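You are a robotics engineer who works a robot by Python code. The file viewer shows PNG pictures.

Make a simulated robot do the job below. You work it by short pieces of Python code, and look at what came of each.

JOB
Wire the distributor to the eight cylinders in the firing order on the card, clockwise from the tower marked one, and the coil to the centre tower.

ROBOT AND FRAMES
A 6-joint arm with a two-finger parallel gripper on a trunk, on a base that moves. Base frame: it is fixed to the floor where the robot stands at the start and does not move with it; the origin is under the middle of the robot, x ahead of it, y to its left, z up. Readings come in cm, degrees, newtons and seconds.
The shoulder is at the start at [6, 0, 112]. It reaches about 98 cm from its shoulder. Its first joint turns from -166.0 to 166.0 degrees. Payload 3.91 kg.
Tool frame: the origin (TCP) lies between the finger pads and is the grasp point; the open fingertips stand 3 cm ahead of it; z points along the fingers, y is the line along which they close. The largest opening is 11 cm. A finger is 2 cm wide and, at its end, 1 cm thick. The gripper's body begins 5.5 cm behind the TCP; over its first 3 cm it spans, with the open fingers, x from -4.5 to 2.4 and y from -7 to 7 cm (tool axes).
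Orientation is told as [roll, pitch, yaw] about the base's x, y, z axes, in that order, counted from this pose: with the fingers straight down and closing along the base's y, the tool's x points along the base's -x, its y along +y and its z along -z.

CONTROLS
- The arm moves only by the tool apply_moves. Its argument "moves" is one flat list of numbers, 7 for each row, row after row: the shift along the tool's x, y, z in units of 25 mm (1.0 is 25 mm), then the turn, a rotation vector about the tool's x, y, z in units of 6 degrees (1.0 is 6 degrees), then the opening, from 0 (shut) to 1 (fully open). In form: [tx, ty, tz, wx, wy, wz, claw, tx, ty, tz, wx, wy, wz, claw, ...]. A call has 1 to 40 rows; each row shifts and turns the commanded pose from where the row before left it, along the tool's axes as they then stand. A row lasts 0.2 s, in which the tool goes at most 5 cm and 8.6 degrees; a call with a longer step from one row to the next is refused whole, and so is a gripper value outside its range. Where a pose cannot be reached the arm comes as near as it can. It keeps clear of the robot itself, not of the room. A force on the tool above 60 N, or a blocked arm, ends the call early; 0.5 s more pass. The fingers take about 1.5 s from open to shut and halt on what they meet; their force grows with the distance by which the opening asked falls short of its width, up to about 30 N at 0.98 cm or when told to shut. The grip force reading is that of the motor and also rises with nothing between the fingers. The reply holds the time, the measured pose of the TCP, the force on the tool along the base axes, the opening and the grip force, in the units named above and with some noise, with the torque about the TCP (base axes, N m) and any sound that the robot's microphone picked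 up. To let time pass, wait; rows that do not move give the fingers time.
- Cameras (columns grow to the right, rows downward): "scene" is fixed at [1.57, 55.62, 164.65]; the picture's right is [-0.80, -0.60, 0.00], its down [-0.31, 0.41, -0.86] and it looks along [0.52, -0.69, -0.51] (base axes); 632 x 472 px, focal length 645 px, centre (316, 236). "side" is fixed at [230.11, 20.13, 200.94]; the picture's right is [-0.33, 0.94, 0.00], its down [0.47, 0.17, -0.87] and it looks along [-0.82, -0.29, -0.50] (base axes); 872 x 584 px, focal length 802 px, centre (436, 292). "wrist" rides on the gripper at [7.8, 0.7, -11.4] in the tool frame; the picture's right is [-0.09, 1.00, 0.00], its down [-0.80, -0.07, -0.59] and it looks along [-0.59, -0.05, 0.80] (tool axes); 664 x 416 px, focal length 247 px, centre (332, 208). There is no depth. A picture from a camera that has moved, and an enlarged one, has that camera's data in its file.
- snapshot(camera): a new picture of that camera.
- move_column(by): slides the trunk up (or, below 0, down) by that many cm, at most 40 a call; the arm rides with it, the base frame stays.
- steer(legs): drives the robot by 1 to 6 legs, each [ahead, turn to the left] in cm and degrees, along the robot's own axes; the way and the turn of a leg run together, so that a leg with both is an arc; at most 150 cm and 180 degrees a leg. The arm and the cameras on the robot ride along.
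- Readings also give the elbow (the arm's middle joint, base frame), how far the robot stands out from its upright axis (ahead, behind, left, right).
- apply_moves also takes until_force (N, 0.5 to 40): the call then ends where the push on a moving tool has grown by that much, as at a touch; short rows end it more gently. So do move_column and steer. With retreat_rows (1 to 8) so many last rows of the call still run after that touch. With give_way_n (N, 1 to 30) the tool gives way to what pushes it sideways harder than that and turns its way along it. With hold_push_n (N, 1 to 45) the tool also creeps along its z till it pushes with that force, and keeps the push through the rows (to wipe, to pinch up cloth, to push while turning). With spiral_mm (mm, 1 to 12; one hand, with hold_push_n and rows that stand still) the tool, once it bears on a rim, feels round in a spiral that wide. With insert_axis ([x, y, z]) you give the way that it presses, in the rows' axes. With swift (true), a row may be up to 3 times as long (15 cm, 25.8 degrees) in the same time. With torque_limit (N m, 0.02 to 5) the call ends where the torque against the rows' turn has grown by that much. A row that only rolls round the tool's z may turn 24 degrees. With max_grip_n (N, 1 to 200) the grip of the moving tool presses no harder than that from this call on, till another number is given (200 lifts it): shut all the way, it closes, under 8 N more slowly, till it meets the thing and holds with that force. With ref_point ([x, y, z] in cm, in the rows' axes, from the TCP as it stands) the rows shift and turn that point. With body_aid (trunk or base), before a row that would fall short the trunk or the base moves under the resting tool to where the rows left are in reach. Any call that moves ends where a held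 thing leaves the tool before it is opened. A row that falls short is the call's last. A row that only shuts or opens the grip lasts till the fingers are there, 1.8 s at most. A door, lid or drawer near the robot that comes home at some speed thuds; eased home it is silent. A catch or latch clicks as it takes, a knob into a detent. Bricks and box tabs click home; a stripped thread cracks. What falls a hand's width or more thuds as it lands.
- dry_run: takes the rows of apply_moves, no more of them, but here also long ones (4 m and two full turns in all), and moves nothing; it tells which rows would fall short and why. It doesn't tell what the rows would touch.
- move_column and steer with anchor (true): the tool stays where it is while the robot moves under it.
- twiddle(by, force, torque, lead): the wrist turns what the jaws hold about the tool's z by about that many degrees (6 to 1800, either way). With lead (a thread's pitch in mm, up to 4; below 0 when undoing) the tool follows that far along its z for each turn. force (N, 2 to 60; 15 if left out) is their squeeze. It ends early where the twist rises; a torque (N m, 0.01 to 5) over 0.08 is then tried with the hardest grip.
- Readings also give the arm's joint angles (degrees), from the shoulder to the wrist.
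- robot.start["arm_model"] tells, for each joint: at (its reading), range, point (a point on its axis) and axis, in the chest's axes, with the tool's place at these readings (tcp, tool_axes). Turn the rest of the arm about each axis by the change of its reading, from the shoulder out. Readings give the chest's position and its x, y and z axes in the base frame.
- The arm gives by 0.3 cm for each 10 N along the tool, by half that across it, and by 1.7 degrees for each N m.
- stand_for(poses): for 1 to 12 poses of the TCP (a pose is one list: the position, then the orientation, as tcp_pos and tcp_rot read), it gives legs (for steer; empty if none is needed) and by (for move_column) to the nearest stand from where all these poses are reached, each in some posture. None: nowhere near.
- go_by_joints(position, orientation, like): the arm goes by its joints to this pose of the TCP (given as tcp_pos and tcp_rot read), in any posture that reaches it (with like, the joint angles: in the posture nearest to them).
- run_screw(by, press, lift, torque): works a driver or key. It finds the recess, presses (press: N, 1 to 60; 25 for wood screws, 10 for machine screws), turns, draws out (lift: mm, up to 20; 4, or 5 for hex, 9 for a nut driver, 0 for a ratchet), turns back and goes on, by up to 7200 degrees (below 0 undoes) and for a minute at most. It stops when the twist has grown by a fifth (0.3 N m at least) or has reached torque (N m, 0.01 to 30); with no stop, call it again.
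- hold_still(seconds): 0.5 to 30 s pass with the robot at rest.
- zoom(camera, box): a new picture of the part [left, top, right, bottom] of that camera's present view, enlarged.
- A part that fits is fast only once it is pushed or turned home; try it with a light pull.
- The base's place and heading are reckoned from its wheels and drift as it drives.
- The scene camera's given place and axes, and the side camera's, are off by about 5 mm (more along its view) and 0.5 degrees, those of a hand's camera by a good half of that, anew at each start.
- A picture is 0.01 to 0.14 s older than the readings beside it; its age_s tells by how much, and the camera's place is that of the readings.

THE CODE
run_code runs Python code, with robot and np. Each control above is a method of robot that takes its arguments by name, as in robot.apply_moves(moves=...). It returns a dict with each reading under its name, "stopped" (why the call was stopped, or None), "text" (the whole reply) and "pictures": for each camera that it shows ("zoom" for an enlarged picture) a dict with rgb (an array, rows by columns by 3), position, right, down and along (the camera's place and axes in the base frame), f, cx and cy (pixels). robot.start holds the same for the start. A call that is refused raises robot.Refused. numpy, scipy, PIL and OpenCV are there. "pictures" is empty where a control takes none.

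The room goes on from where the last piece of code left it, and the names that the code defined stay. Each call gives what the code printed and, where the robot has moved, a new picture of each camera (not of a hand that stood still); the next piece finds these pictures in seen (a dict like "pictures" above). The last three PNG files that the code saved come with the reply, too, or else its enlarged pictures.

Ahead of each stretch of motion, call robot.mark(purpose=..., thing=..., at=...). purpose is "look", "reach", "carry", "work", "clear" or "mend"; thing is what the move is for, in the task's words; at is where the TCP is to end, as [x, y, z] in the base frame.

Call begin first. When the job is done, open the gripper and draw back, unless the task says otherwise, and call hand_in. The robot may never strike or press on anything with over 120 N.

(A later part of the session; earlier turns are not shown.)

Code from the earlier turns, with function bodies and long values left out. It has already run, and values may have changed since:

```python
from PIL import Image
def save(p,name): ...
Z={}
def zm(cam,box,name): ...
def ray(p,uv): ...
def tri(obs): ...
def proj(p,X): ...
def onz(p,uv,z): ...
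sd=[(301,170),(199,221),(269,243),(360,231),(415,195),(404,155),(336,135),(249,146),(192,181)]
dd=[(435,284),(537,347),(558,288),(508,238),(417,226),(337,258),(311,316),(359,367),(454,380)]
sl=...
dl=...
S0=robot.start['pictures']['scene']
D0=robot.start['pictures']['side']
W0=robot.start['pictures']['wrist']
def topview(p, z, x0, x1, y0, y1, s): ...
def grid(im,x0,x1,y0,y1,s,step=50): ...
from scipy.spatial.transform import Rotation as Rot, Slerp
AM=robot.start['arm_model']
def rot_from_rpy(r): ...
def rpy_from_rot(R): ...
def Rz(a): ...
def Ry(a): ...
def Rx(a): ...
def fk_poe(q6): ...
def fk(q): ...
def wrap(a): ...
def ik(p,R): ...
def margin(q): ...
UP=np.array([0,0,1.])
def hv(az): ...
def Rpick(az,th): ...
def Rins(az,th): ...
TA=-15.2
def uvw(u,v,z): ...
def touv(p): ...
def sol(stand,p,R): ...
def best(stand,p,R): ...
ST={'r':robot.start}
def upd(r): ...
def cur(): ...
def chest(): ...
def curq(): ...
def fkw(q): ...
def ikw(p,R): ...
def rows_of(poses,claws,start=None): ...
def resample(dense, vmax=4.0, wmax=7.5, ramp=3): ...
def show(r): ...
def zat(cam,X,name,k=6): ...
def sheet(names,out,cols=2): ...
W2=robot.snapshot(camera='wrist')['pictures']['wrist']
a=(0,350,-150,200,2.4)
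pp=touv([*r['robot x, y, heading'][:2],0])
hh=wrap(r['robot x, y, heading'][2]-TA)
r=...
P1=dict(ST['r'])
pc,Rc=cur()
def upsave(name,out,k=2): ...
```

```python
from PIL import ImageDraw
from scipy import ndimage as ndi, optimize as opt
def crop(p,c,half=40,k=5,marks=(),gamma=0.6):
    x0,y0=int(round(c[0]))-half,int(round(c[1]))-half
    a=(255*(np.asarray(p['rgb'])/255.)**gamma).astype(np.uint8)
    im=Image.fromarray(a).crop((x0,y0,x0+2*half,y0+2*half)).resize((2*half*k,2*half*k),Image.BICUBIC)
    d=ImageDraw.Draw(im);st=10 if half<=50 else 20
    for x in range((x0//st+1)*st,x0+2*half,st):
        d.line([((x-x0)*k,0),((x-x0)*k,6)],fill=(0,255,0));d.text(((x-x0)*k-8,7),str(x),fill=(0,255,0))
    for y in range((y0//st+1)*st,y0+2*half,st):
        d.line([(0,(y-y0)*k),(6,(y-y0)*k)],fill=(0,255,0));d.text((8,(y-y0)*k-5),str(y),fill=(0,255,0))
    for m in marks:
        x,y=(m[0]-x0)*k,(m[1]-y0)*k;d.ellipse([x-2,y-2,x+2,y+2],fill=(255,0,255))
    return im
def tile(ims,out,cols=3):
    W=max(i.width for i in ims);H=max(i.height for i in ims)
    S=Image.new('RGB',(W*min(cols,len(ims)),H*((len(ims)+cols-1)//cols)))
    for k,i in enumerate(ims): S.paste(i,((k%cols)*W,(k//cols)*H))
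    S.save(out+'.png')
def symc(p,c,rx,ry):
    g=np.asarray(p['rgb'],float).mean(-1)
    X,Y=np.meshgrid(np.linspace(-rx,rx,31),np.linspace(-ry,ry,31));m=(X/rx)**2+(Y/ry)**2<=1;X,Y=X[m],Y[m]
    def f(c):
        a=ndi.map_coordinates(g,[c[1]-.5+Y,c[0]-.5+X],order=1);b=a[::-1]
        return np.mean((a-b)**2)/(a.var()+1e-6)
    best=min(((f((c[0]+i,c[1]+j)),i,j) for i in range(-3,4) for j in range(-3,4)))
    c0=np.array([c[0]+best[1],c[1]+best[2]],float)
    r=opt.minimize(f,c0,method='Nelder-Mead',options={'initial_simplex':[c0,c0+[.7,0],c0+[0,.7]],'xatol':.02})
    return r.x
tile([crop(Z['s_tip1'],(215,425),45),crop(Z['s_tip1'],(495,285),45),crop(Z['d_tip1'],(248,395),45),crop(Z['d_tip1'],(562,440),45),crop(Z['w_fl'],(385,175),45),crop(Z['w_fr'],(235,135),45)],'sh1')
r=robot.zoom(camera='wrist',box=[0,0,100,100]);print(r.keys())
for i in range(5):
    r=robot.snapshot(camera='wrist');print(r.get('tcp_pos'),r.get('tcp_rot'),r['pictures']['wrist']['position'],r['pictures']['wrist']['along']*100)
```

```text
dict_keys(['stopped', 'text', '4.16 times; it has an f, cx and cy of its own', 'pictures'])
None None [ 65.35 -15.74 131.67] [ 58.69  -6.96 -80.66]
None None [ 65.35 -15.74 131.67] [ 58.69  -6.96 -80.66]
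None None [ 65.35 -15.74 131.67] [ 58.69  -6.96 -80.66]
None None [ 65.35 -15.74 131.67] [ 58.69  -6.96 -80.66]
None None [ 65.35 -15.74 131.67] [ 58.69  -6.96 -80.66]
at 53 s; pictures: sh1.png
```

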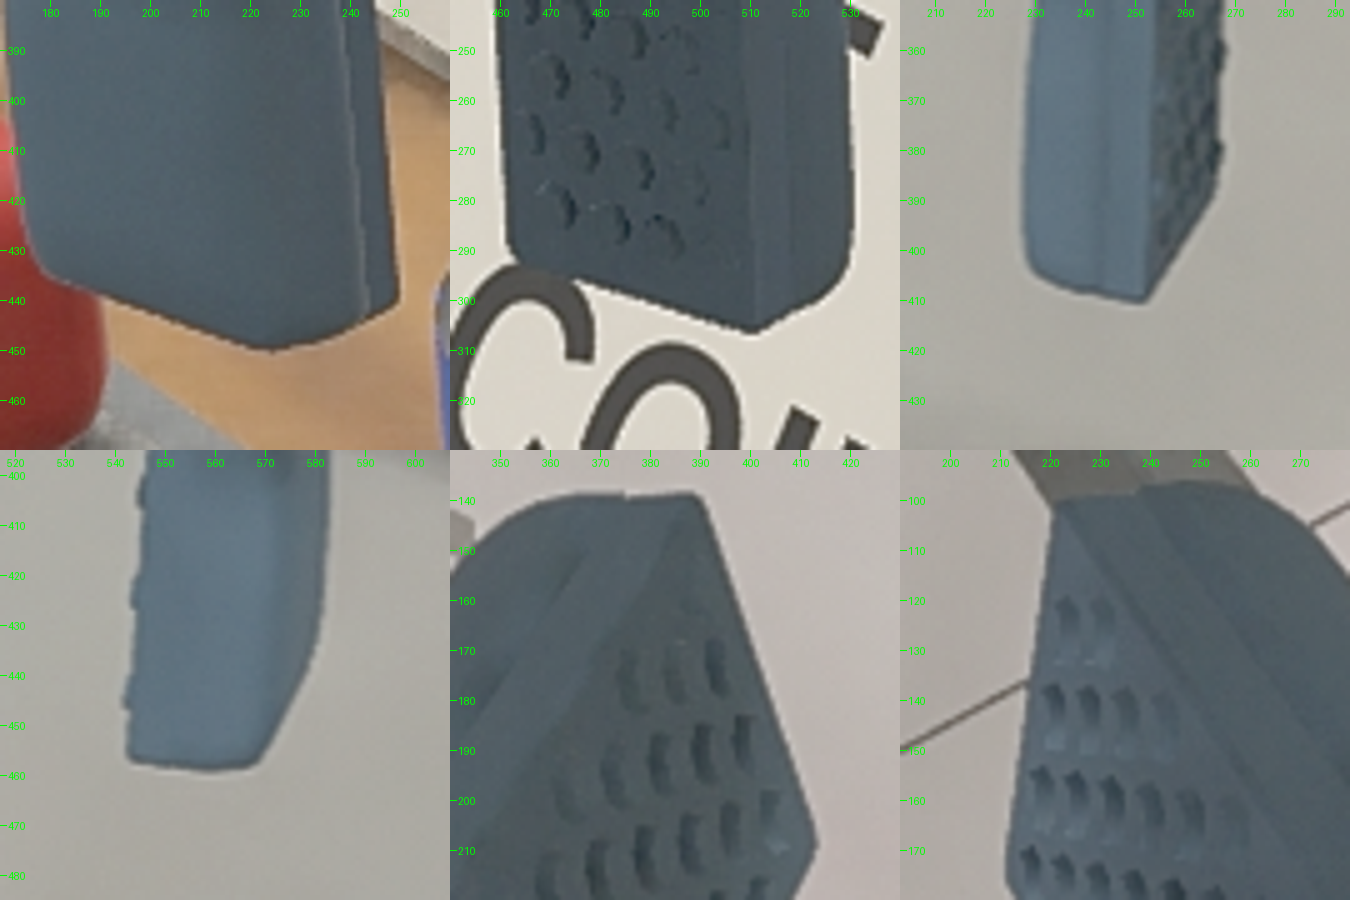

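```python
def camR(p):
    M=np.column_stack([p['right'],p['down'],p['along']]);u,s,vt=np.linalg.svd(M);return u@vt
# nominal hand-eye from the start
Rt0=np.array(robot.start['chest axes']).T@np.array(AM['tool_axes']).T;u_,s_,vt_=np.linalg.svd(Rt0);Rt0=u_@vt_
pt0=np.array(robot.start['chest position'])+np.array(AM['tcp'])
HE_R=Rt0.T@camR(W0);HE_t=Rt0.T@(W0['position']-pt0);print(HE_t,HE_R)
def tool_of(p):
    R=camR(p)@HE_R.T;return p['position']-R@HE_t,R
T1=tool_of(Z['w_eng1']);print(T1[0],rpy_from_rot(T1[1]))
pa=zm('wrist',[150,240,260,309],'w_sa');pb=zm('wrist',[395,230,505,299],'w_sb')
def full2z(p,P0,uv): return np.array([(uv[0]-P0['cx'])*p['f']/P0['f']+p['cx'],(uv[1]-P0['cy'])*p['f']/P0['f']+p['cy']])
OBS=[]  # (cam, pic, name, uv, sigma px, toolpose or None)
def ob(cam,pic,name,uv,sig=1.0,T=None):
    p=Z[pic] if isinstance(pic,str) else pic
    q={k:p[k] for k in p if k!='rgb'}
    OBS.append((cam,q,name,np.array(uv,float),sig,T))
TN=['TC','T1','T2','T7','T3','T6','T8','T4','T5']
for n,a,b in zip(TN,sd,dd):
    ob('scene','s_dist',n,symc(Z['s_dist'],a,18,9),.5);ob('side','d_dist',n,symc(Z['d_dist'],b,20,13),.5)
for n,a,b in [('c1',(103,279),(667,394)),('c2',(250,235),(513,319)),('c3',(390,194),(364,245)),('c4',(525,153),(222,176))]:
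    ob('scene','s_far',n,symc(Z['s_far'],a,18,8),.5);ob('side','d_far',n,symc(Z['d_far'],b,20,14),.5)
for n,a,b in [('c5',(89,302),(662,375)),('c6',(249,244),(517,317)),('c7',(402,188),(378,260)),('c8',(546,135),(243,206))]:
    ob('scene','s_near',n,symc(Z['s_near'],a,20,10),.5);ob('side','d_near',n,symc(Z['d_near'],b,19,11),.5)
ob('scene','s_coil','coil',symc(Z['s_coil'],(316,165),18,8),.5);ob('side','d_dist','coil',symc(Z['d_dist'],(127,79),19,11),.5)
for n,a in [('c7',(217.5,141)),('c6',(364.5,163.5)),('c5',(507,185)),('T3',(253,360.5)),('T7',(316.5,350.5))]:
    ob('wrist','w_eng1',n,symc(Z['w_eng1'],a,15,12),.5)
for k in sl:
    ob('scene','s_leads',k,sl[k],2);ob('side','d_leads',k,dl[k],2.5)
for k,a in {'B1':(105,20),'A1':(69,149),'I0':(90,283),'H0':(380,385),'G0':(484,341)}.items(): ob('wrist','w_pl1',k,a,2.5)
for k,a in {'B0':(470,142),'A0':(297,353)}.items(): ob('wrist','w_pl2',k,a,2.5)
for cam,pic,n,uv in [('scene','s_tip1','f--',(462,292)),('scene','s_tip1','f+-',(510.5,306.5)),('scene','s_tip1','f++',(250,440)),('side','d_tip1','f--',(252,410.5)),('side','d_tip1','f+-',(266.5,388)),('side','d_tip1','f-+',(542,457.5)),
   ('wrist','w_fl','f+-',(390,138.5)),('wrist','w_fl','f--',(414,208.5)),('wrist','w_fr','f++',(220.5,100)),('wrist','w_fr','f-+',(211,176))]:
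    ob(cam,pic,n,uv,1.5,T1 if cam!='wrist' else None)
for i,a in enumerate([(511,21),(463,43),(340,96),(287,118)]): ob('scene','s_tip1',f's+{i}',symc(Z['s_tip1'],a,8,10),1,T1)
for i,a in enumerate([(275,203),(331,210),(466,230),(522,239)]): ob('side','d_tip1',f's-{i}',symc(Z['d_tip1'],a,8,8),1,T1)
for i,(pn,a) in enumerate([('w_sa',(165,277)),('w_sa',(234,274)),('w_sb',(412,264)),('w_sb',(489,260))]):
    c=symc(Z[pn],full2z(Z[pn],W0,a),26,18);ob('wrist',pn,f's+{i}',c,5);print(c)
tile([crop(Z[o],c,60,3,[c]) for o,c in zip(['w_sa','w_sa','w_sb','w_sb'],[x[3] for x in OBS[-4:]])],'sh1',4)
```

```text
[  7.81   0.72 -11.34] [[-0.09 -0.8  -0.59]
 [ 1.   -0.07 -0.05]
 [-0.   -0.6   0.8 ]]
[ 73.07 -16.71 120.29] [-0.07  0.31 -1.75]
[ 84.18 225.2 ]
[504.32 201.23]
[100.66 200.62]
[564.26 174.24]
at 53 s; pictures: w_sa.png, w_sb.png, sh1.png
```

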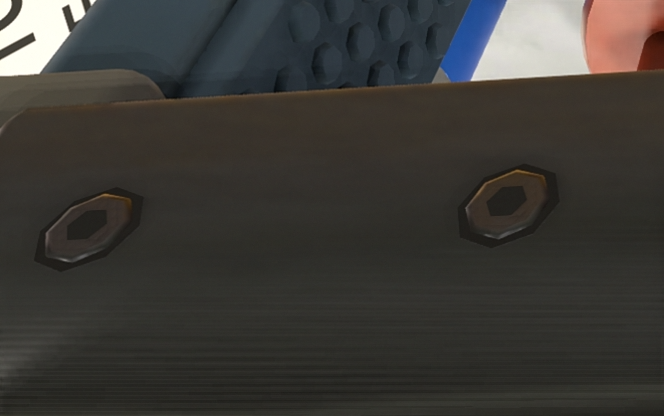

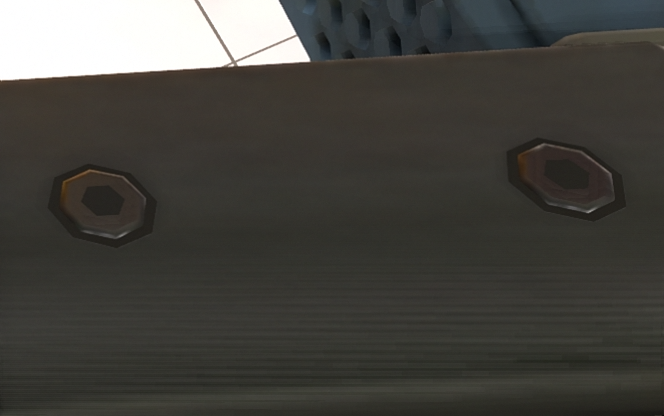

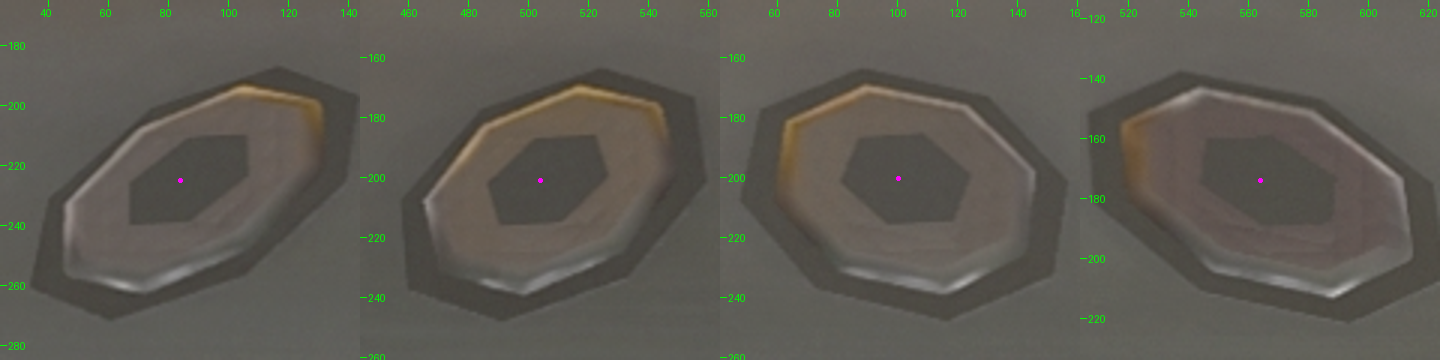

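```python
def rv(v): return Rot.from_rotvec(np.radians(v)).as_matrix()
CAL={'x':None}
PIV=np.array([80.,-20,0])
def fixcam(cam,p,x=None):
    x=CAL['x'] if x is None else x
    q=dict(p);R=camR(p);o=np.array(p['position'],float)
    if cam=='wrist':
        o=o+R@x[15:18];R=R@rv(x[18:21])
    else:
        i=3 if cam=='scene' else 9
        o=o+R@x[i:i+3];R=R@rv(x[i+3:i+6])
        D=Rz(x[2]);o=PIV+D@(o-PIV)+np.array([x[0],x[1],0]);R=D@R
    q['position']=o;q['right'],q['down'],q['along']=R.T
    return q
def toolpt(n,x):
    fw,fy,fz,sx,sz,y1,y2=x[21:28]
    sg={'+':1,'-':-1}
    if n[0]=='f': return np.array([sg[n[1]]*fw,sg[n[2]]*fy,fz])
    return np.array([sg[n[1]]*sx,[-y2,-y1,y1,y2][int(n[2])],sz])
def istool(n): return n[0] in 'fs' and n[1] in '+-' or n[0]=='h' and n[1]==':'
PT={}
def bundle(verbose=True):
    names=sorted({o[2] for o in OBS if not (o[2][0] in 'fs' and o[2][1] in '+-')})
    xc=CAL['x'] if CAL['x'] is not None else np.r_[np.zeros(21),0.95,5.49,3,2.3,-6.3,2.7,4.9]
    for n in names:
        if n not in PT:
            X=tri([(fixcam(o[0],o[1],xc),o[3]) for o in OBS if o[2]==n])[0]
            if n.startswith('h:'):
                o=[o for o in OBS if o[2]==n][0];T=o[5] if o[5] is not None else tool_of(o[1]);X=T[1].T@(X-T[0])
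            PT[n]=X
    x0=np.r_[xc,np.concatenate([PT[n] for n in names])];idx={n:28+3*i for i,n in enumerate(names)}
    keys={};grp=[]
    for o in OBS:
        k=(o[0],tuple(o[1]['position']),tuple(o[1]['along']),o[1]['f'],o[1]['cx'],o[1]['cy']);grp.append(keys.setdefault(k,len(keys)))
    Ts=[(o[5] if o[5] is not None else tool_of(o[1])) if istool(o[2]) else None for o in OBS]
    pm=np.r_[np.zeros(21),1,5.49,3,2.3,-6.3,2.7,4.9];ps=np.r_[3,3,2,[.5,.5,.8,.5,.5,.5]*2,.3,.3,.4,.3,.3,.3,.1,.03,.05,1,1,1,1]
    def res(x):
        cams={};out=[]
        for o,g,T in zip(OBS,grp,Ts):
            if g not in cams: cams[g]=fixcam(o[0],o[1],x)
            n=o[2];X=x[idx[n]:idx[n]+3] if n in idx else toolpt(n,x)
            if T is not None: X=T[0]+T[1]@X
            out.append((proj(cams[g],X)-o[3])/o[4])
        ex=[]
        for grpn in (TN[1:],[f'c{i}' for i in range(1,9)]):
            z=np.array([x[idx[n]+2] for n in grpn]);ex+=list((z-z.mean())/0.01)
        return np.r_[np.concatenate(out),(x[:28]-pm)/ps,ex]
    s=opt.least_squares(res,x0,loss='soft_l1',f_scale=2,x_scale=0.1,max_nfev=40)
    CAL['x']=s.x[:28].copy()
    for n in names: PT[n]=s.x[idx[n]:idx[n]+3].copy()
    if verbose:
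        r=res(s.x)[:2*len(OBS)].reshape(-1,2);print('rms',np.sqrt((r**2).mean()))
        for o,e in zip(OBS,r):
            if np.abs(e).max()>2.2: print('  big',o[0],o[2],e*o[4])
        print('drift',s.x[:3],'scene',s.x[3:9],'side',s.x[9:15],'wrist',s.x[15:21],'tool',s.x[21:28])
        C=np.linalg.inv(s.jac.T@s.jac);sd_=np.sqrt(np.diag(C));print('sd TC',sd_[idx['TC']:idx['TC']+3],'wrist',sd_[15:21])
bundle()
for n in PT: print(n,PT[n],touv(PT[n]))
```

```text
rms 0.33552512363786713
drift [ 0.22  0.64 -2.16] scene [-0.19  0.    0.44  0.13 -0.03 -0.04] side [ 0.09 -0.16  0.39  0.45  0.16 -0.13] wrist [ 0.05 -0.24  0.38 -0.07  0.03 -0.18] tool [ 0.96  5.54  2.99  2.3  -6.33  2.51  4.59]
sd TC [0.13 0.09 0.1 ] wrist [0.02 0.04 0.08 0.08 0.09 0.1 ]
A0 [ 80.11 -13.8   86.94] [46.83 -6.03 86.94]
A1 [ 63.1  -60.54  86.93] [ 42.67 -55.6   86.93]
B0 [73.45 -7.28 86.88] [38.69 -1.49 86.88]
B1 [ 58.6  -54.81  86.79] [ 36.83 -51.25  86.79]
C0 [61.32 -6.56 86.8 ] [26.8  -3.97 86.8 ]
C1 [ 46.2  -53.75  86.73] [ 24.58 -53.48  86.73]
D0 [55.17 -3.49 86.91] [20.06 -2.63 86.91]
D1 [ 41.41 -51.17  86.72] [ 19.28 -52.24  86.72]
E0 [49.01 -1.98 87.07] [13.72 -2.78 87.07]
E1 [ 38.46 -50.27  86.7 ] [ 16.2  -52.15  86.7 ]
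F0 [46.75  0.09 86.87] [11.   -1.38 86.87]
F1 [ 31.77 -47.17  86.63] [  8.93 -50.91  86.63]
G0 [ 74.41 -43.8   87.46] [ 49.2  -36.48  87.46]
G1 [ 27.46 -27.97  86.89] [ -0.27 -33.51  86.89]
H0 [ 76.29 -51.7   86.89] [ 53.08 -43.61  86.89]
H1 [ 28.64 -37.93  87.26] [  3.48 -42.82  87.26]
I0 [ 69.02 -64.57  86.99] [ 49.44 -57.93  86.99]
I1 [ 21.6  -50.06  86.97] [ -0.13 -56.36  86.97]
T1 [105.45 -27.11  94.91] [ 74.77 -12.23  94.91]
T2 [102.09 -27.42  94.91] [ 71.61 -13.41  94.91]
T3 [100.25 -33.36  94.91] [ 71.4  -19.63  94.91]
T4 [108.36 -32.6   94.91] [ 79.02 -16.77  94.91]
T5 [108.04 -29.25  94.91] [ 77.84 -13.62  94.91]
T6 [102.86 -35.5   94.91] [ 74.47 -21.01  94.91]
T7 [ 99.93 -30.02  94.91] [ 70.21 -16.48  94.91]
T8 [106.21 -35.19  94.91] [ 77.62 -19.83  94.91]
TC [104.15 -31.31  95.71] [ 74.62 -16.62  95.71]
c1 [121.02 -28.65  93.88] [90.2  -9.63 93.88]
c2 [119.13 -34.75  93.88] [ 89.97 -16.02  93.88]
c3 [117.23 -40.86  93.88] [ 89.75 -22.41  93.88]
c4 [115.35 -46.96  93.88] [ 89.54 -28.79  93.88]
c5 [ 91.76 -19.62  93.88] [59.6  -8.6  93.88]
c6 [ 89.88 -25.73  93.88] [ 59.39 -14.98  93.88]
c7 [ 88.   -31.84  93.88] [ 59.18 -21.37  93.88]
c8 [ 86.1  -37.95  93.88] [ 58.95 -27.77  93.88]
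coil [100.08 -44.57  98.87] [ 74.17 -30.49  98.87]
at 53 s; pictures: none, as the robot has not moved
```

```python
TA=-17.2;U=hv(TA);V=hv(TA+90);TO=PIV+Rz(CAL['x'][2])@(np.array([36.5,4.3,0])-PIV)+np.r_[CAL['x'][:2],0]
from scipy.spatial import ConvexHull
DIM=dict(rb=0.8,Lc=2.6,Lb=3.6,rt=0.42,rp=0.45,Lp=1.25)
ANG=np.linspace(0,2*np.pi,48,endpoint=False)
def basis(a):
    e=np.cross(a,[0,0,1.]) if abs(a[2])<.9 else np.cross(a,[1.,0,0]);e/=np.linalg.norm(e);return e,np.cross(a,e)
def rings(F,a,prof):
    e,f=basis(a);c=np.outer(np.cos(ANG),e)+np.outer(np.sin(ANG),f)
    return np.concatenate([F+s*a+r*c for s,r in prof])
def profs(D): return [(0,D['rb']),(-D['Lc'],D['rb']),(-D['Lb'],D['rt'])],[(0,D['rp']),(D['Lp']-.12,D['rp']),(D['Lp'],D['rp']-.12)]
def hull(c,F,a,prof):
    X=rings(F,a,prof);P=proj(c,X);h=ConvexHull(P);return P[h.vertices],h.equations,X[h.vertices]
def sdist(eq,P): return (P@eq[:,:2].T+eq[:,2]).max(1)
def samples(poly,X,step):
    Q=np.vstack([poly,poly[:1]]);X=np.vstack([X,X[:1]]);L=np.r_[0,np.cumsum(np.linalg.norm(np.diff(Q,axis=0),axis=1))]
    t=np.arange(0,L[-1],step);i=np.clip(np.searchsorted(L,t,'right')-1,0,len(poly)-1);w=((t-L[i])/(L[i+1]-L[i]+1e-9))[:,None]
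    d=Q[i+1]-Q[i];d/=np.linalg.norm(d,axis=1)[:,None]
    return Q[i]*(1-w)+Q[i+1]*w,np.c_[d[:,1],-d[:,0]],X[i]*(1-w)+X[i+1]*w
def hidden(c,X,T,op):
    if T is None: return np.zeros(len(X),bool)
    o=T[1].T@(c['position']-T[0]);E=(X-T[0])@T[1];d=E-o;out=np.zeros(len(X),bool);h=op/2;m=.06
    boxes=[((-2.4,-6,-9),(2.4,6,-5.4))]
    for s in (1,-1):
        for (w,th,z0,z1) in ((1.0,1.0,0,3),(1.1,1.7,-5.5,0.4)):
            ys=sorted([s*(h+.02),s*(h+th+m)]);boxes.append(((-w-m,ys[0],z0),(w+m,ys[1],z1+m)))
    for lo,hi in boxes:
        t1=(np.array(lo)-o)/d;t2=(np.array(hi)-o)/d
        tn=np.minimum(t1,t2).max(1);tf=np.maximum(t1,t2).min(1);out|=(tn<tf)&(tn<1.0)&(tf>0)
    return out
def edges(c,img,F,a,D,k,T,op,usepin=True):
    pb,pp=profs(D);hb=hull(c,F,a,pb);hp=hull(c,F,a,pp);out=[]
    sc=c['f']/((F-c['position'])@c['along']);step=max(2,sc*0.08);kk=max(3,k*sc)
    for part,h,other in ((0,hb,hp),(1,hp,hb)):
        if part==1 and not usepin: continue
        P,N,X=samples(h[0],h[2],step)
        ok=sdist(other[1],P)>(2 if part==1 else 1)
        if part==0 and (c['position']-F)@a<0: ok[:]=True
        ok&=~hidden(c,X,T,op)
        H,W=img.shape[:2];ok&=(P[:,0]>kk+3)&(P[:,0]<W-kk-3)&(P[:,1]>kk+3)&(P[:,1]<H-kk-3)
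        P,N=P[ok],N[ok]
        if len(P)==0: continue
        t=np.arange(-kk-2,kk+2.01,.5);S=P[:,None]+N[:,None]*t[None,:,None]
        pr=np.stack([ndi.map_coordinates(img[...,j],[S[...,1]-.5,S[...,0]-.5],order=1,mode='nearest') for j in range(3)],-1)
        pr=ndi.gaussian_filter1d(pr,1.5,axis=1);g=pr[:,6:-2]-pr[:,2:-6];inn=pr[:,:-8];tt=t[4:-4]
        gm=np.linalg.norm(g,axis=-1)
        if part==0: good=(inn.max(-1)<85)&(np.ptp(inn,axis=-1)<22)&(g.sum(-1)>-3)
        else: good=(inn[...,0]>inn[...,2]+18)&(inn[...,1]>inn[...,2]+8)&(inn[...,1]>0.55*inn[...,0])
        s=np.minimum(gm,200)*good*np.exp(-.5*(tt/kk)**2);j=np.clip(s.argmax(1),1,len(tt)-2);ii=np.arange(len(P))
        y0,y1,y2=gm[ii,j-1],gm[ii,j],gm[ii,j+1];den=y0-2*y1+y2;off=np.where(den<-1e-6,np.clip(.5*(y0-y2)/np.minimum(den,-1e-6),-1.5,1.5),0)
        keep=s[ii,j]>(7 if part==0 else 16)
        out.append((part,(P+N*(tt[j]+off*.5)[:,None])[keep]))
    return out
def fitplug(views,F0,a0,pri=None,free=(),T=None,op=1.6,ks=(.35,.2,.1,.07),usepin=True,sigF=1.0,siga=15):
    # views: [(cam,pic)], F0 centre of the boot's front face, a0 axis toward the pin
    cs=[fixcam(cn,p) for cn,p in views];imgs=[np.asarray(p['rgb'],float) for _,p in views];e,f=basis(a0)
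    def unp(x):
        a=a0+np.radians(x[3])*e+np.radians(x[4])*f;D=dict(DIM)
        for i,n in enumerate(free): D[n]=DIM[n]+x[5+i]
        return F0+x[:3],a/np.linalg.norm(a),D
    x=np.zeros(5+len(free))
    for k in ks:
        F,a,D=unp(x);E=[edges(c,im,F,a,D,k,T,op,usepin) for c,im in zip(cs,imgs)]
        def res(x):
            F,a,D=unp(x);pf=profs(D);o=[]
            for c,ee in zip(cs,E):
                sc=c['f']/((F0-c['position'])@c['along'])
                for part,P in ee:
                    if len(P): o.append(sdist(hull(c,F,a,pf[part])[1],P)/max(0.7,0.015*sc)*0.6)
            o+=[x[:3]/sigF,x[3:5]/siga,x[5:]/.3]
            if pri: o.append(np.atleast_1d(pri(F,a)))
            return np.concatenate(o)
        s=opt.least_squares(res,x,loss='cauchy',f_scale=1.0 if k<.15 else 3,diff_step=None,x_scale=[.1,.1,.1,2,2]+[.1]*len(free),max_nfev=15);x=s.x
    F,a,D=unp(x);ims=[]
    for c,(cn,p),ee in zip(cs,views,E):
        ctr=proj(c,F-a*1.1);sc=c['f']/((F-c['position'])@c['along']);half=int(sc*3.3);S=400/(2*half);x0,y0=int(ctr[0])-half,int(ctr[1])-half
        im=Image.fromarray((255*(np.asarray(p['rgb'])/255.)**.7).astype(np.uint8)).crop((x0,y0,x0+2*half,y0+2*half)).resize((400,400),Image.BICUBIC);d=ImageDraw.Draw(im)
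        for pf in profs(D):
            h=(hull(c,F,a,pf)[0]-[x0,y0])*S;d.line([tuple(q) for q in h]+[tuple(h[0])],fill=(0,255,255))
        for part,P in ee:
            for q in (P-[x0,y0])*S: d.point(tuple(q),fill=(255,0,0));d.point((q[0]+1,q[1]),fill=(255,0,0))
        ims.append(im)
    try: sdv=np.sqrt(np.diag(np.linalg.inv(s.jac.T@s.jac)))
    except Exception: sdv=None
    return dict(F=F,a=a,D=D,ims=ims,sd=sdv,n=[sum(len(P) for _,P in ee) for ee in E])
def azel(a): return np.round([np.degrees(np.arctan2(a[1],a[0])),np.degrees(np.arcsin(a[2]))],1)
def zx(cam,X,name=None,k=6):
    if cam=='wrist': p=robot.snapshot(camera='wrist')['pictures']['wrist']
    else: p={'scene':S0,'side':D0}[cam]
    h,w=p['rgb'].shape[:2];c=proj(fixcam(cam,p),X);bw,bh=w/k,h/k
    l=int(np.clip(round(c[0]-bw/2),0,w-bw));t=int(np.clip(round(c[1]-bh/2),0,h-bh))
    q=robot.zoom(camera=cam,box=[l,t,int(round(l+bw)),int(round(t+bh))])['pictures']['zoom']
    if name: Z[name]=q
    return q
c=fixcam('wrist',Z['w_pl2']);F=onz(c,(432,135),86.85);Rr=onz(c,(330,117),86.85);a=(F-Rr)/np.linalg.norm(F-Rr);print(np.linalg.norm(F-Rr))
vs=[(cn,zx(cn,F-a)) for cn in ('wrist','scene','side')]
fit=fitplug(vs,F,a,free=('rb','Lc','Lb','rt','rp','Lp'));print({k:fit[k] for k in ('F','D','sd','n')},azel(fit['a']))
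tile(fit['ims'],'sh1')
```

```text
3.6356520004862456
{'F': array([73.07, -8.64, 86.79]), 'D': {'rb': np.float64(0.7287950251212251), 'Lc': np.float64(2.6358766157553473), 'Lb': np.float64(3.5031627351488996), 'rt': np.float64(0.4658797082480473), 'rp': np.float64(0.33072371328905437), 'Lp': np.float64(1.3979442009103549)}, 'sd': array([0.01, 0.01, 0.01, 0.14, 0.3 , 0.01, 0.05, 0.01, 0.01, 0.01, 0.02]), 'n': [154, 109, 135]} [74.3 -0.6]
at 53 s; pictures: sh1.png
```

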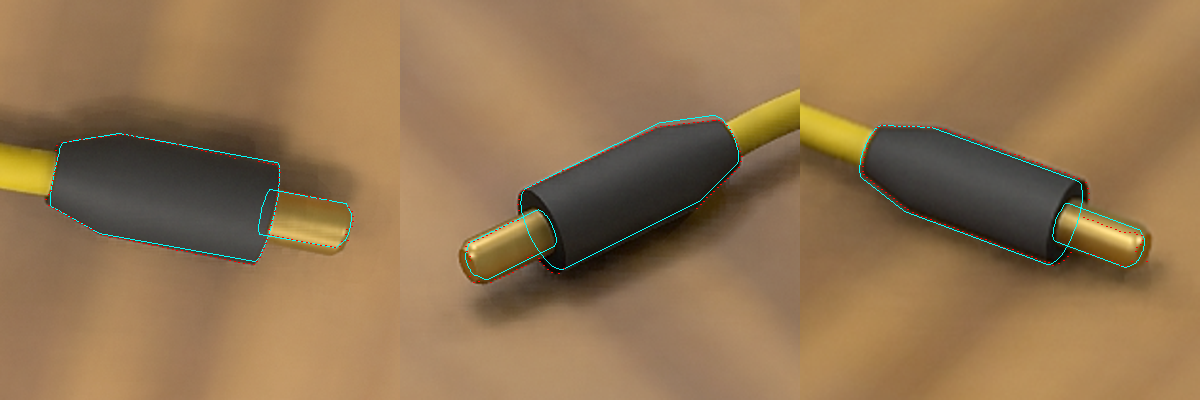

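```python
DIM.update(rb=0.75,Lc=2.55,Lb=3.5,rt=0.46,rp=0.4,Lp=1.45)
ZT=86.04
def cur():
    r=ST['r'];w=r.get('pictures',{}).get('wrist') or robot.snapshot(camera='wrist')['pictures']['wrist']
    return tool_of(w)
def sm(s): s=np.clip(s,0,1);return s*s*(3-2*s)
def bez(C,s):
    C=np.array(C,float)
    while len(C)>1: C=C[:-1]*(1-s)+C[1:]*s
    return C[0]
def track(poses,q=None):
    q=curq() if q is None else q;Q=[]
    for p,R in poses:
        s=ikw(p,R)
        if not s: return None
        s=[np.r_[x[:3],q[3:]+wrap(x[3:]-q[3:])] for x in s]
        q=min(s,key=lambda x:np.abs(x-q).sum());Q.append(q)
    return np.array(Q)
def curve(T0,T1,ctrl=(),r0=0.0,r1=1.0,mode='slerp',n=120,q0=None,branch=0):
    C=[T0[0],*ctrl,T1[0]];ss=np.linspace(0,1,n);P=np.array([bez(C,s) for s in ss])
    L=np.r_[0,np.cumsum(np.linalg.norm(np.diff(P,axis=0),axis=1))];L=L/L[-1] if L[-1]>1e-6 else ss
    w=np.clip((L-r0)/(r1-r0),0,1);w=0.5*w+0.5*sm(w)
    if mode=='slerp':
        Rs=Slerp([0,1],Rot.from_matrix([T0[1],T1[1]]))(w).as_matrix()
    else:
        qa=track([T0],q0)[0];qb=ikw(*T1)[branch];Rs=[fkw(qa+(qb-qa)*x)[1] for x in w]
    return list(zip(P,Rs))
def report(ps,q0=None):
    Q=track(ps,q0)
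    if Q is None: print('unreachable');return False
    dq=np.abs(np.diff(np.vstack([curq() if q0 is None else q0,Q]),axis=0)).max(0)
    print('rows',len(ps),'margin',round(min(margin(q) for q in Q),1),'min|q5|',np.abs(Q[:,4]).min().round(1),'max dq',dq.round(0),'end',Q[-1].round(0))
    return min(margin(q) for q in Q)>2
def go(ps,claw,**kw):
    claw=np.broadcast_to(claw,len(ps));st=cur()
    for i in range(0,len(ps),40):
        r=upd(robot.apply_moves(moves=rows_of(ps[i:i+40],claw[i:i+40],start=st if i==0 else ps[i-1]),**kw))
        if r['stopped']: break
    T=cur();print('t',r['t'],'stop',r['stopped'],'err',T[0]-ps[-1][0],np.degrees(Rot.from_matrix(T[1]@ps[-1][1].T).as_rotvec()),'F',r['ft_force'],'Tq',r['wrist_torque'],'open',r['opening'],r['grip_force'],{k:r[k] for k in r if 'sound' in k or 'hear' in k or 'mic' in k})
    return r
def graspT(F,a,th,s0=-1.45,clr=0.12,zt=None):
    az=np.degrees(np.arctan2(a[1],a[0]));R=Rpick(az,th);c=F+a*s0
    c[2]=max((ZT if zt is None else zt)+clr,c[2]-0.68)
    return c-R@np.array([-0.97,0,3]),R
def mark(purpose,thing,p): robot.mark(purpose=purpose,thing=thing,at=[round(float(x),1) for x in p])
def findplug(tip,az,cams=('scene','side'),**kw):
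    a=hv(az);F=np.array(tip,float)-a*DIM['Lp']
    vs=[(cn,zx(cn,F-a)) for cn in cams]
    fit=fitplug(vs,F,a,usepin=False,**kw);print('F',fit['F'],azel(fit['a']),'sd',fit['sd'],fit['n']);return fit
fit=findplug(PT['C0'],76);tile(fit['ims'],'sh1')
Tg=graspT(fit['F'],fit['a'],55);Tpre=(Tg[0]+UP*4-Tg[1][:,2]*2,Tg[1])
T0=cur();ps=resample(curve(T0,Tpre,[Tpre[0]+UP*12-Tg[1][:,2]*4],0,0.9));report(ps)
print(robot.dry_run(moves=rows_of(ps,0.33))['text'])
```

```text
F [60.86 -7.85 86.79] [71.4 -0.2] sd [0.01 0.01 0.01 0.33 0.3 ] [81, 100]
rows 19 margin 26.6 min|q5| 66.1 max dq [2. 4. 1. 2. 2. 6.] end [ 10.  48. 102.  -6.  84.  -4.]
every row is in reach
at 53 s; pictures: scene, wrist, side, sh1.png
```

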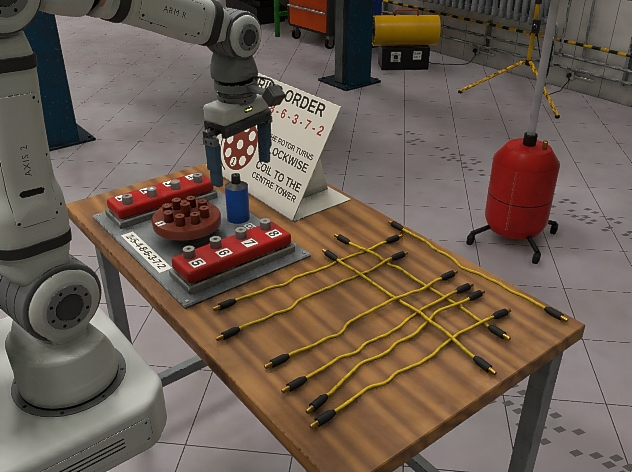

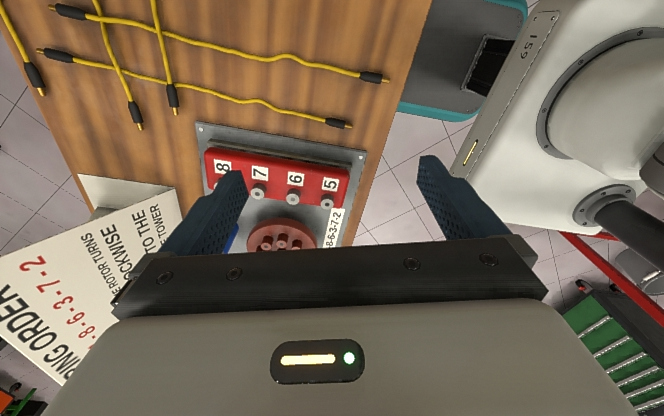

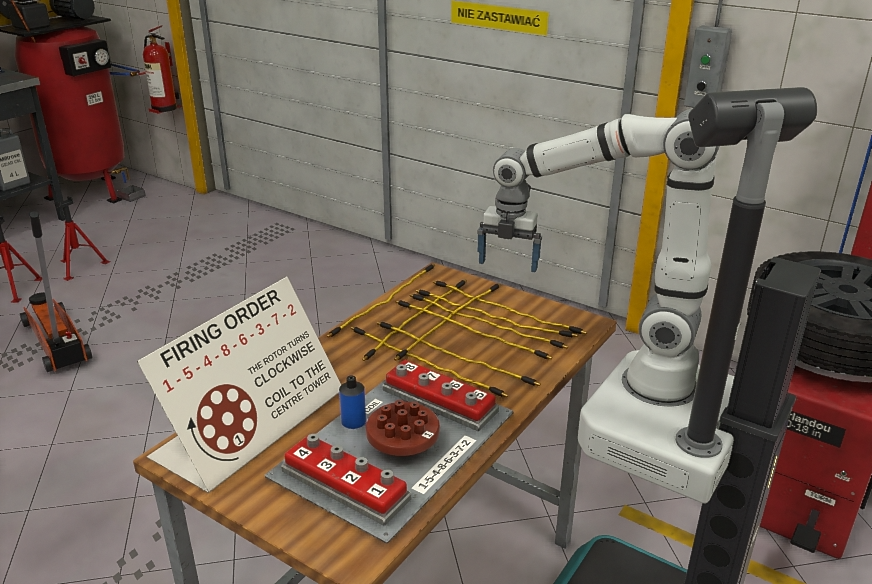

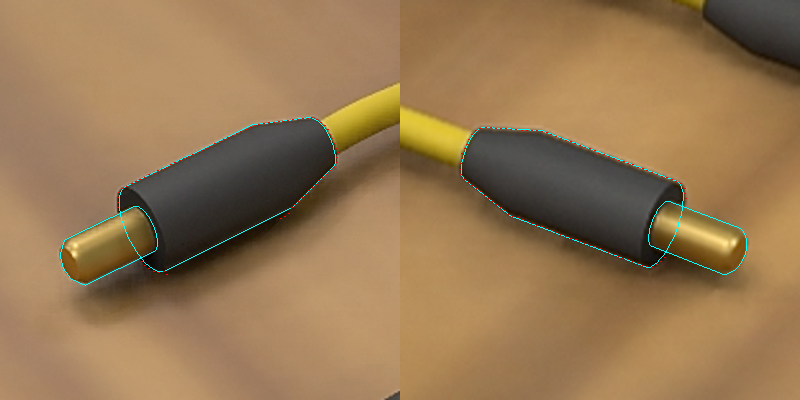

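```python
mark('reach','first lead, plug for the distributor',Tg[0])
r=go(ps,np.r_[np.linspace(0.95,0.33,10),[0.33]*(len(ps)-10)])
print(r['text'])
T=cur();vs=[(cn,zx(cn,fit['F']-fit['a'],k=(4 if cn=='wrist' else 6))) for cn in ('wrist','scene','side')]
fw=fitplug(vs[:1],fit['F'],fit['a'],T=T,op=r['opening'],usepin=False,pri=lambda F,a:[a[2]/.01]);print('wrist only',fw['F'],azel(fw['a']),fw['sd'])
f2=fitplug(vs,fit['F'],fit['a'],T=T,op=r['opening'],usepin=True,free=('rb','Lc','Lb','rt','rp','Lp'));print(f2['F'],azel(f2['a']),f2['D'])
tile(fw['ims']+f2['ims'],'sh1',4)
Z['s_tip2']=zx('scene',T[0]+T[1][:,2]*-1);Z['d_tip2']=zx('side',T[0]+T[1][:,2]*-1);T2=T;op2=r['opening']
def gm(cn,p,T,op):
    c=fixcam(cn,p);x=CAL['x'].copy();x[22]=op/2+.05
    return {n:proj(c,T[0]+T[1]@toolpt(n,x)) for n in ['f--','f+-','f++','f-+']+[f's{s}{i}' for s in '+-' for i in range(4)]}
tile([crop(Z[n],(Z[n]['rgb'].shape[1]/2,Z[n]['rgb'].shape[0]/2),230,2,gm(cn,Z[n],T,op2).values()) for cn,n in (('scene','s_tip2'),('side','d_tip2'))],'sh2')
```

```text
t 57.0 stop None err [-0.07  0.02 -0.01] [ 0.08 -0.07  0.02] F [0.2, 0.9, 0.6] Tq [0.02, -0.03, 0.02] open 3.59 0.0 {}
t: 57.0
tcp_pos: [59.13, -12.61, 93.63]
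tcp_rot: [0.2, 55.1, -108.5]
ft_force: [0.2, 0.9, 0.6]
wrist_torque: [0.02, -0.03, 0.02]
opening: 3.59
grip_force: 0.0
joint angles: [9.6, 48.3, 0.0, 102.2, -6.2, 84.4, -3.9]
elbow: [63.27, -9.14, 135.93]
joints allow a turn about the tool's z of: [170.0, -160.0]
trunk travel left (down, up): [-54.5, 6.5]
robot x, y, heading: [79.45, 25.31, -106.8]
stands out: [64.9, 26.0, 26.3, 26.3]
chest position: [79.48, 25.48, 112.05]
chest axes: [[-0.2868, -0.958, -0.0003], [0.958, -0.2868, 0.0], [-0.0001, -0.0003, 1.0]]
wrist only [60.82 -7.77 86.76] [71.4  0.2] [0.01 0.03 0.05 0.17 0.64]
[60.82 -7.79 86.79] [71.5 -0.4] {'rb': np.float64(0.7492261214852064), 'Lc': np.float64(2.5571643536214324), 'Lb': np.float64(3.576015939279833), 'rt': np.float64(0.4435678179962004), 'rp': np.float64(0.3892101680620633), 'Lp': np.float64(1.4000944863693103)}
at 57 s; pictures: scene, wrist, side, sh1.png, sh2.png
```

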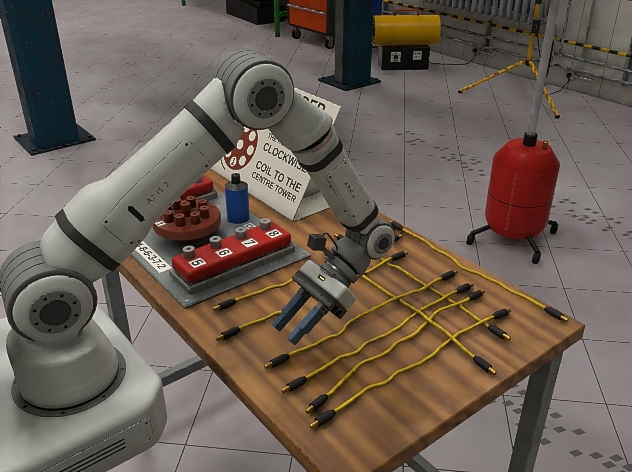

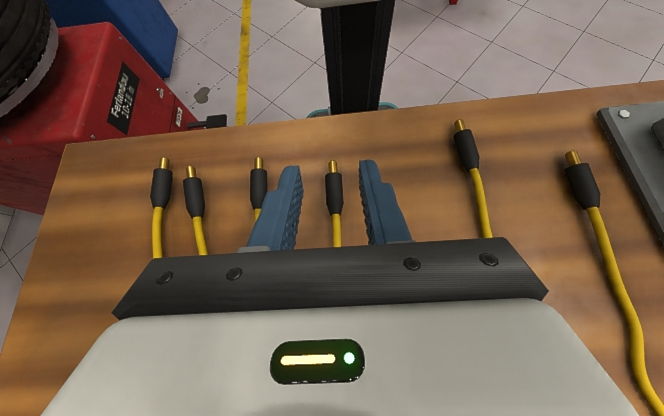

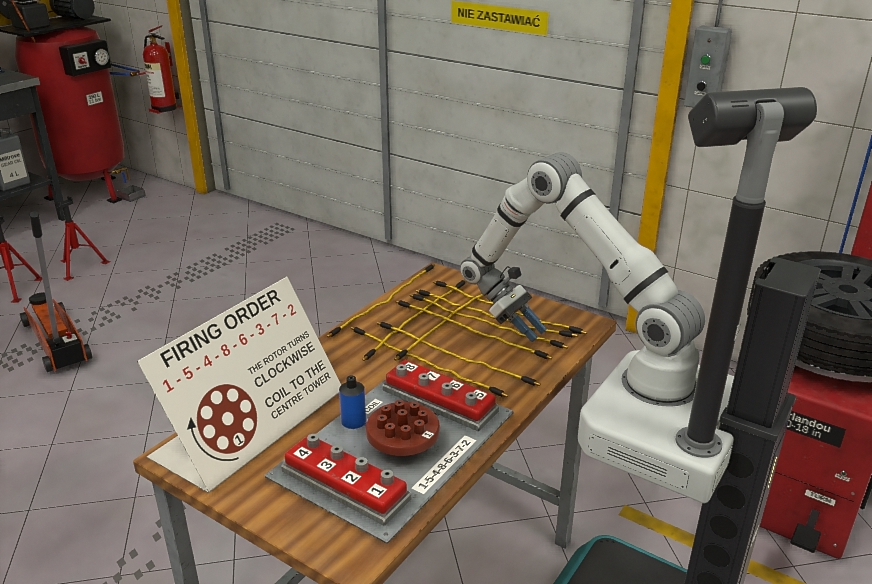

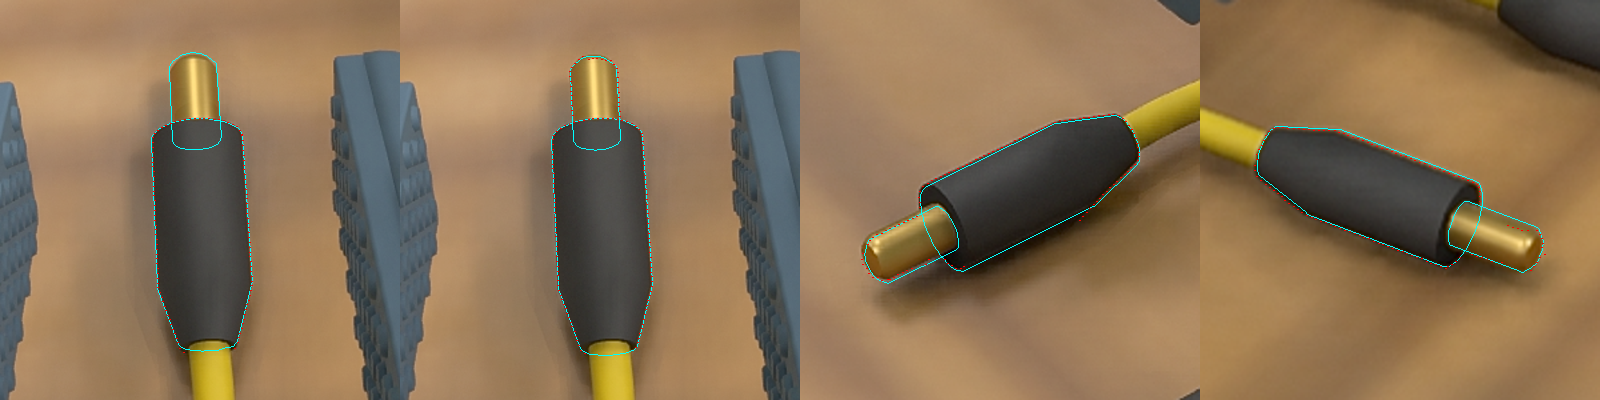

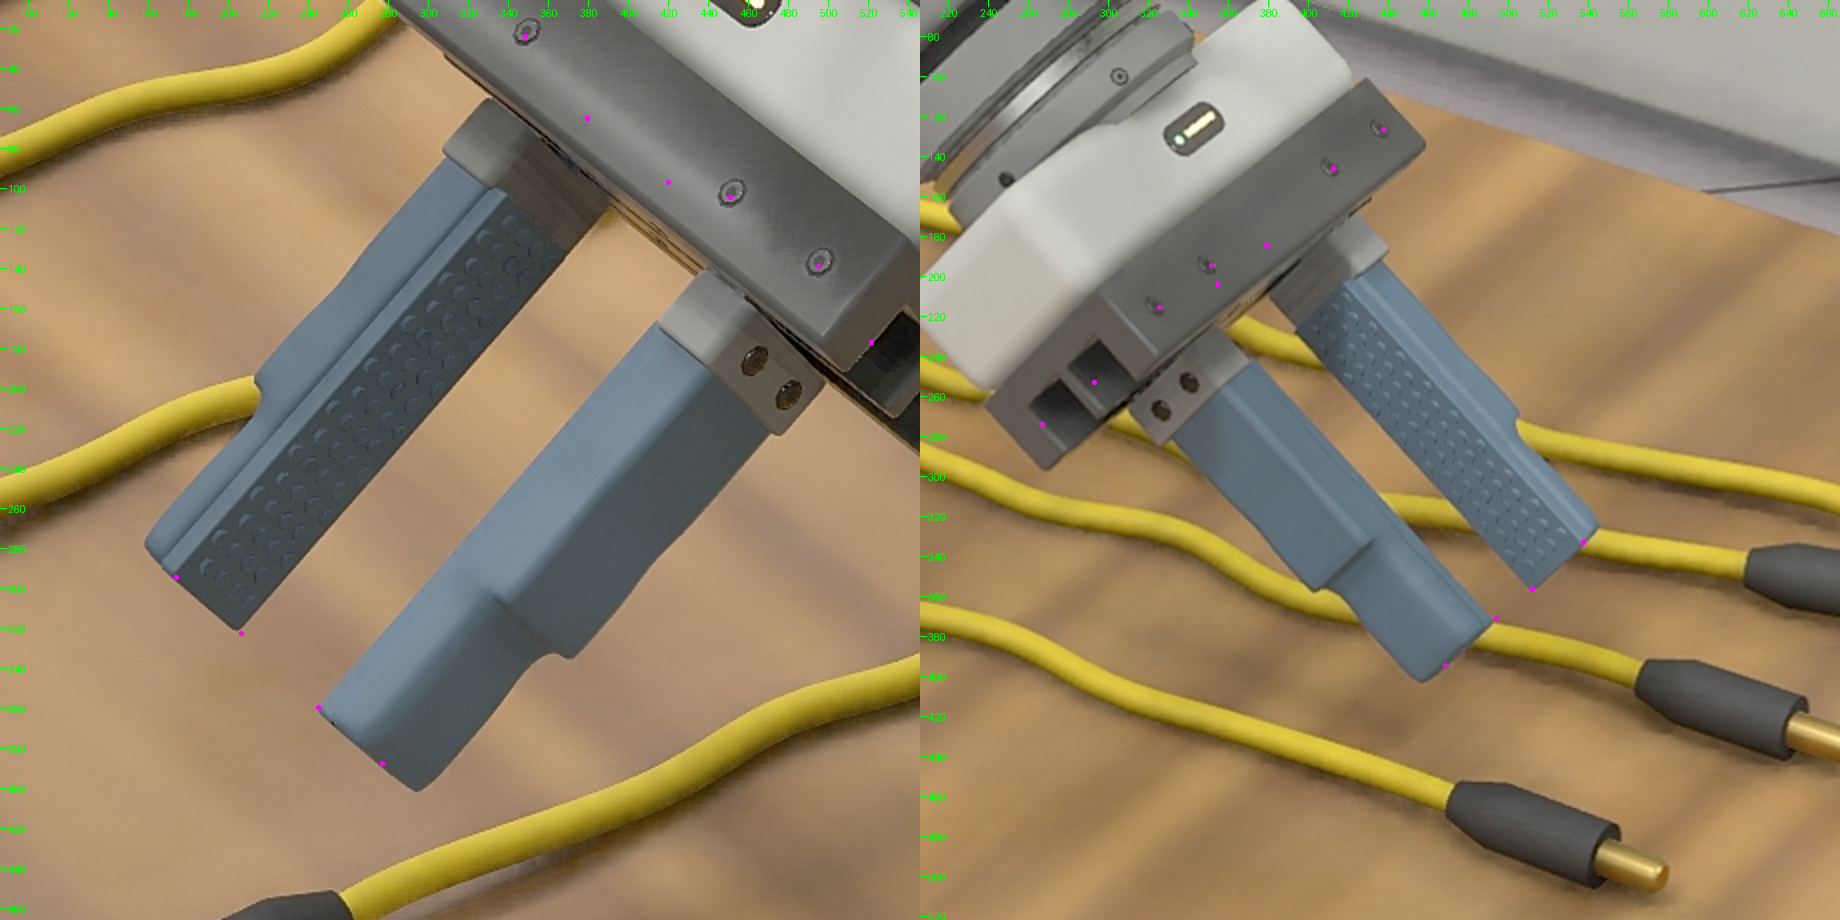

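```python
g=gm('scene',Z['s_tip2'],T2,op2)
for i in range(4):
    n=f's+{i}';c=g[n]
    if c[1]>10: cc=symc(Z['s_tip2'],c,9,9);ob('scene','s_tip2',n,cc,.8,T2);print(n,cc-c)
g=gm('side',Z['d_tip2'],T2,op2)
for i in range(4):
    n=f's+{i}';c=g[n];cc=symc(Z['d_tip2'],c,6,6);ob('side','d_tip2',n,cc,.8,T2);print(n,cc-c)
# the plug's face centre as seen by each camera alone
for cn,p in vs:
    f1=fitplug([(cn,p)],f2['F'],f2['a'],T=T2,op=op2,usepin=False,sigF=.1,siga=.5,ks=(.1,.07))
    ob(cn,p,'C0face',proj(fixcam(cn,p),f1['F']-f1['a']*1.5),.7)
bundle();print(PT['C0face'],PT['TC'])
DIM.update(Lp=1.42,Lb=3.52,rt=.45)
f3=fitplug(vs,f2['F'],f2['a'],T=T2,op=op2,usepin=False);print(f3['F'],azel(f3['a']));ZT=f3['F'][2]-.75
Tg=graspT(f3['F'],f3['a'],55)
ps=resample(curve(cur(),Tg,[Tg[0]+UP*2]),1.2,ramp=2);report(ps)
r=go(ps,0.33,until_force=4)
```

```text
s+0 [ 0.21 -2.96]
s+1 [ 0.46 -2.81]
s+2 [ 0.27 -2.9 ]
s+0 [0.23 0.86]
s+1 [-1.17 -1.1 ]
s+2 [-0.7   0.64]
s+3 [-0.69  0.52]
rms 0.38899741181304714
drift [ 0.29  0.63 -2.17] scene [-0.06  0.07  0.14  0.14 -0.06 -0.02] side [ 0.01 -0.05  0.07  0.5   0.19 -0.16] wrist [ 0.05 -0.23  0.33 -0.08  0.06 -0.17] tool [ 0.96  5.55  2.98  2.3  -6.36  2.52  4.6 ]
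sd TC [0.07 0.05 0.05] wrist [0.02 0.03 0.05 0.06 0.07 0.09]
[60.34 -9.21 86.76] [104.23 -31.32  95.68]
[60.82 -7.79 86.76] [71.4 -0.1]
rows 7 margin 31.2 min|q5| 77.7 max dq [0. 1. 1. 0. 1. 0.] end [ 10.  53. 104.  -7.  78.  -3.]
t 59.6 stop None err [-0.02 -0.13  0.1 ] [ 0.14 -0.06  0.03] F [0.0, 0.7, 0.3] Tq [-0.01, 0.0, 0.0] open 3.59 0.1 {}
at 60 s; pictures: scene, wrist, side
```

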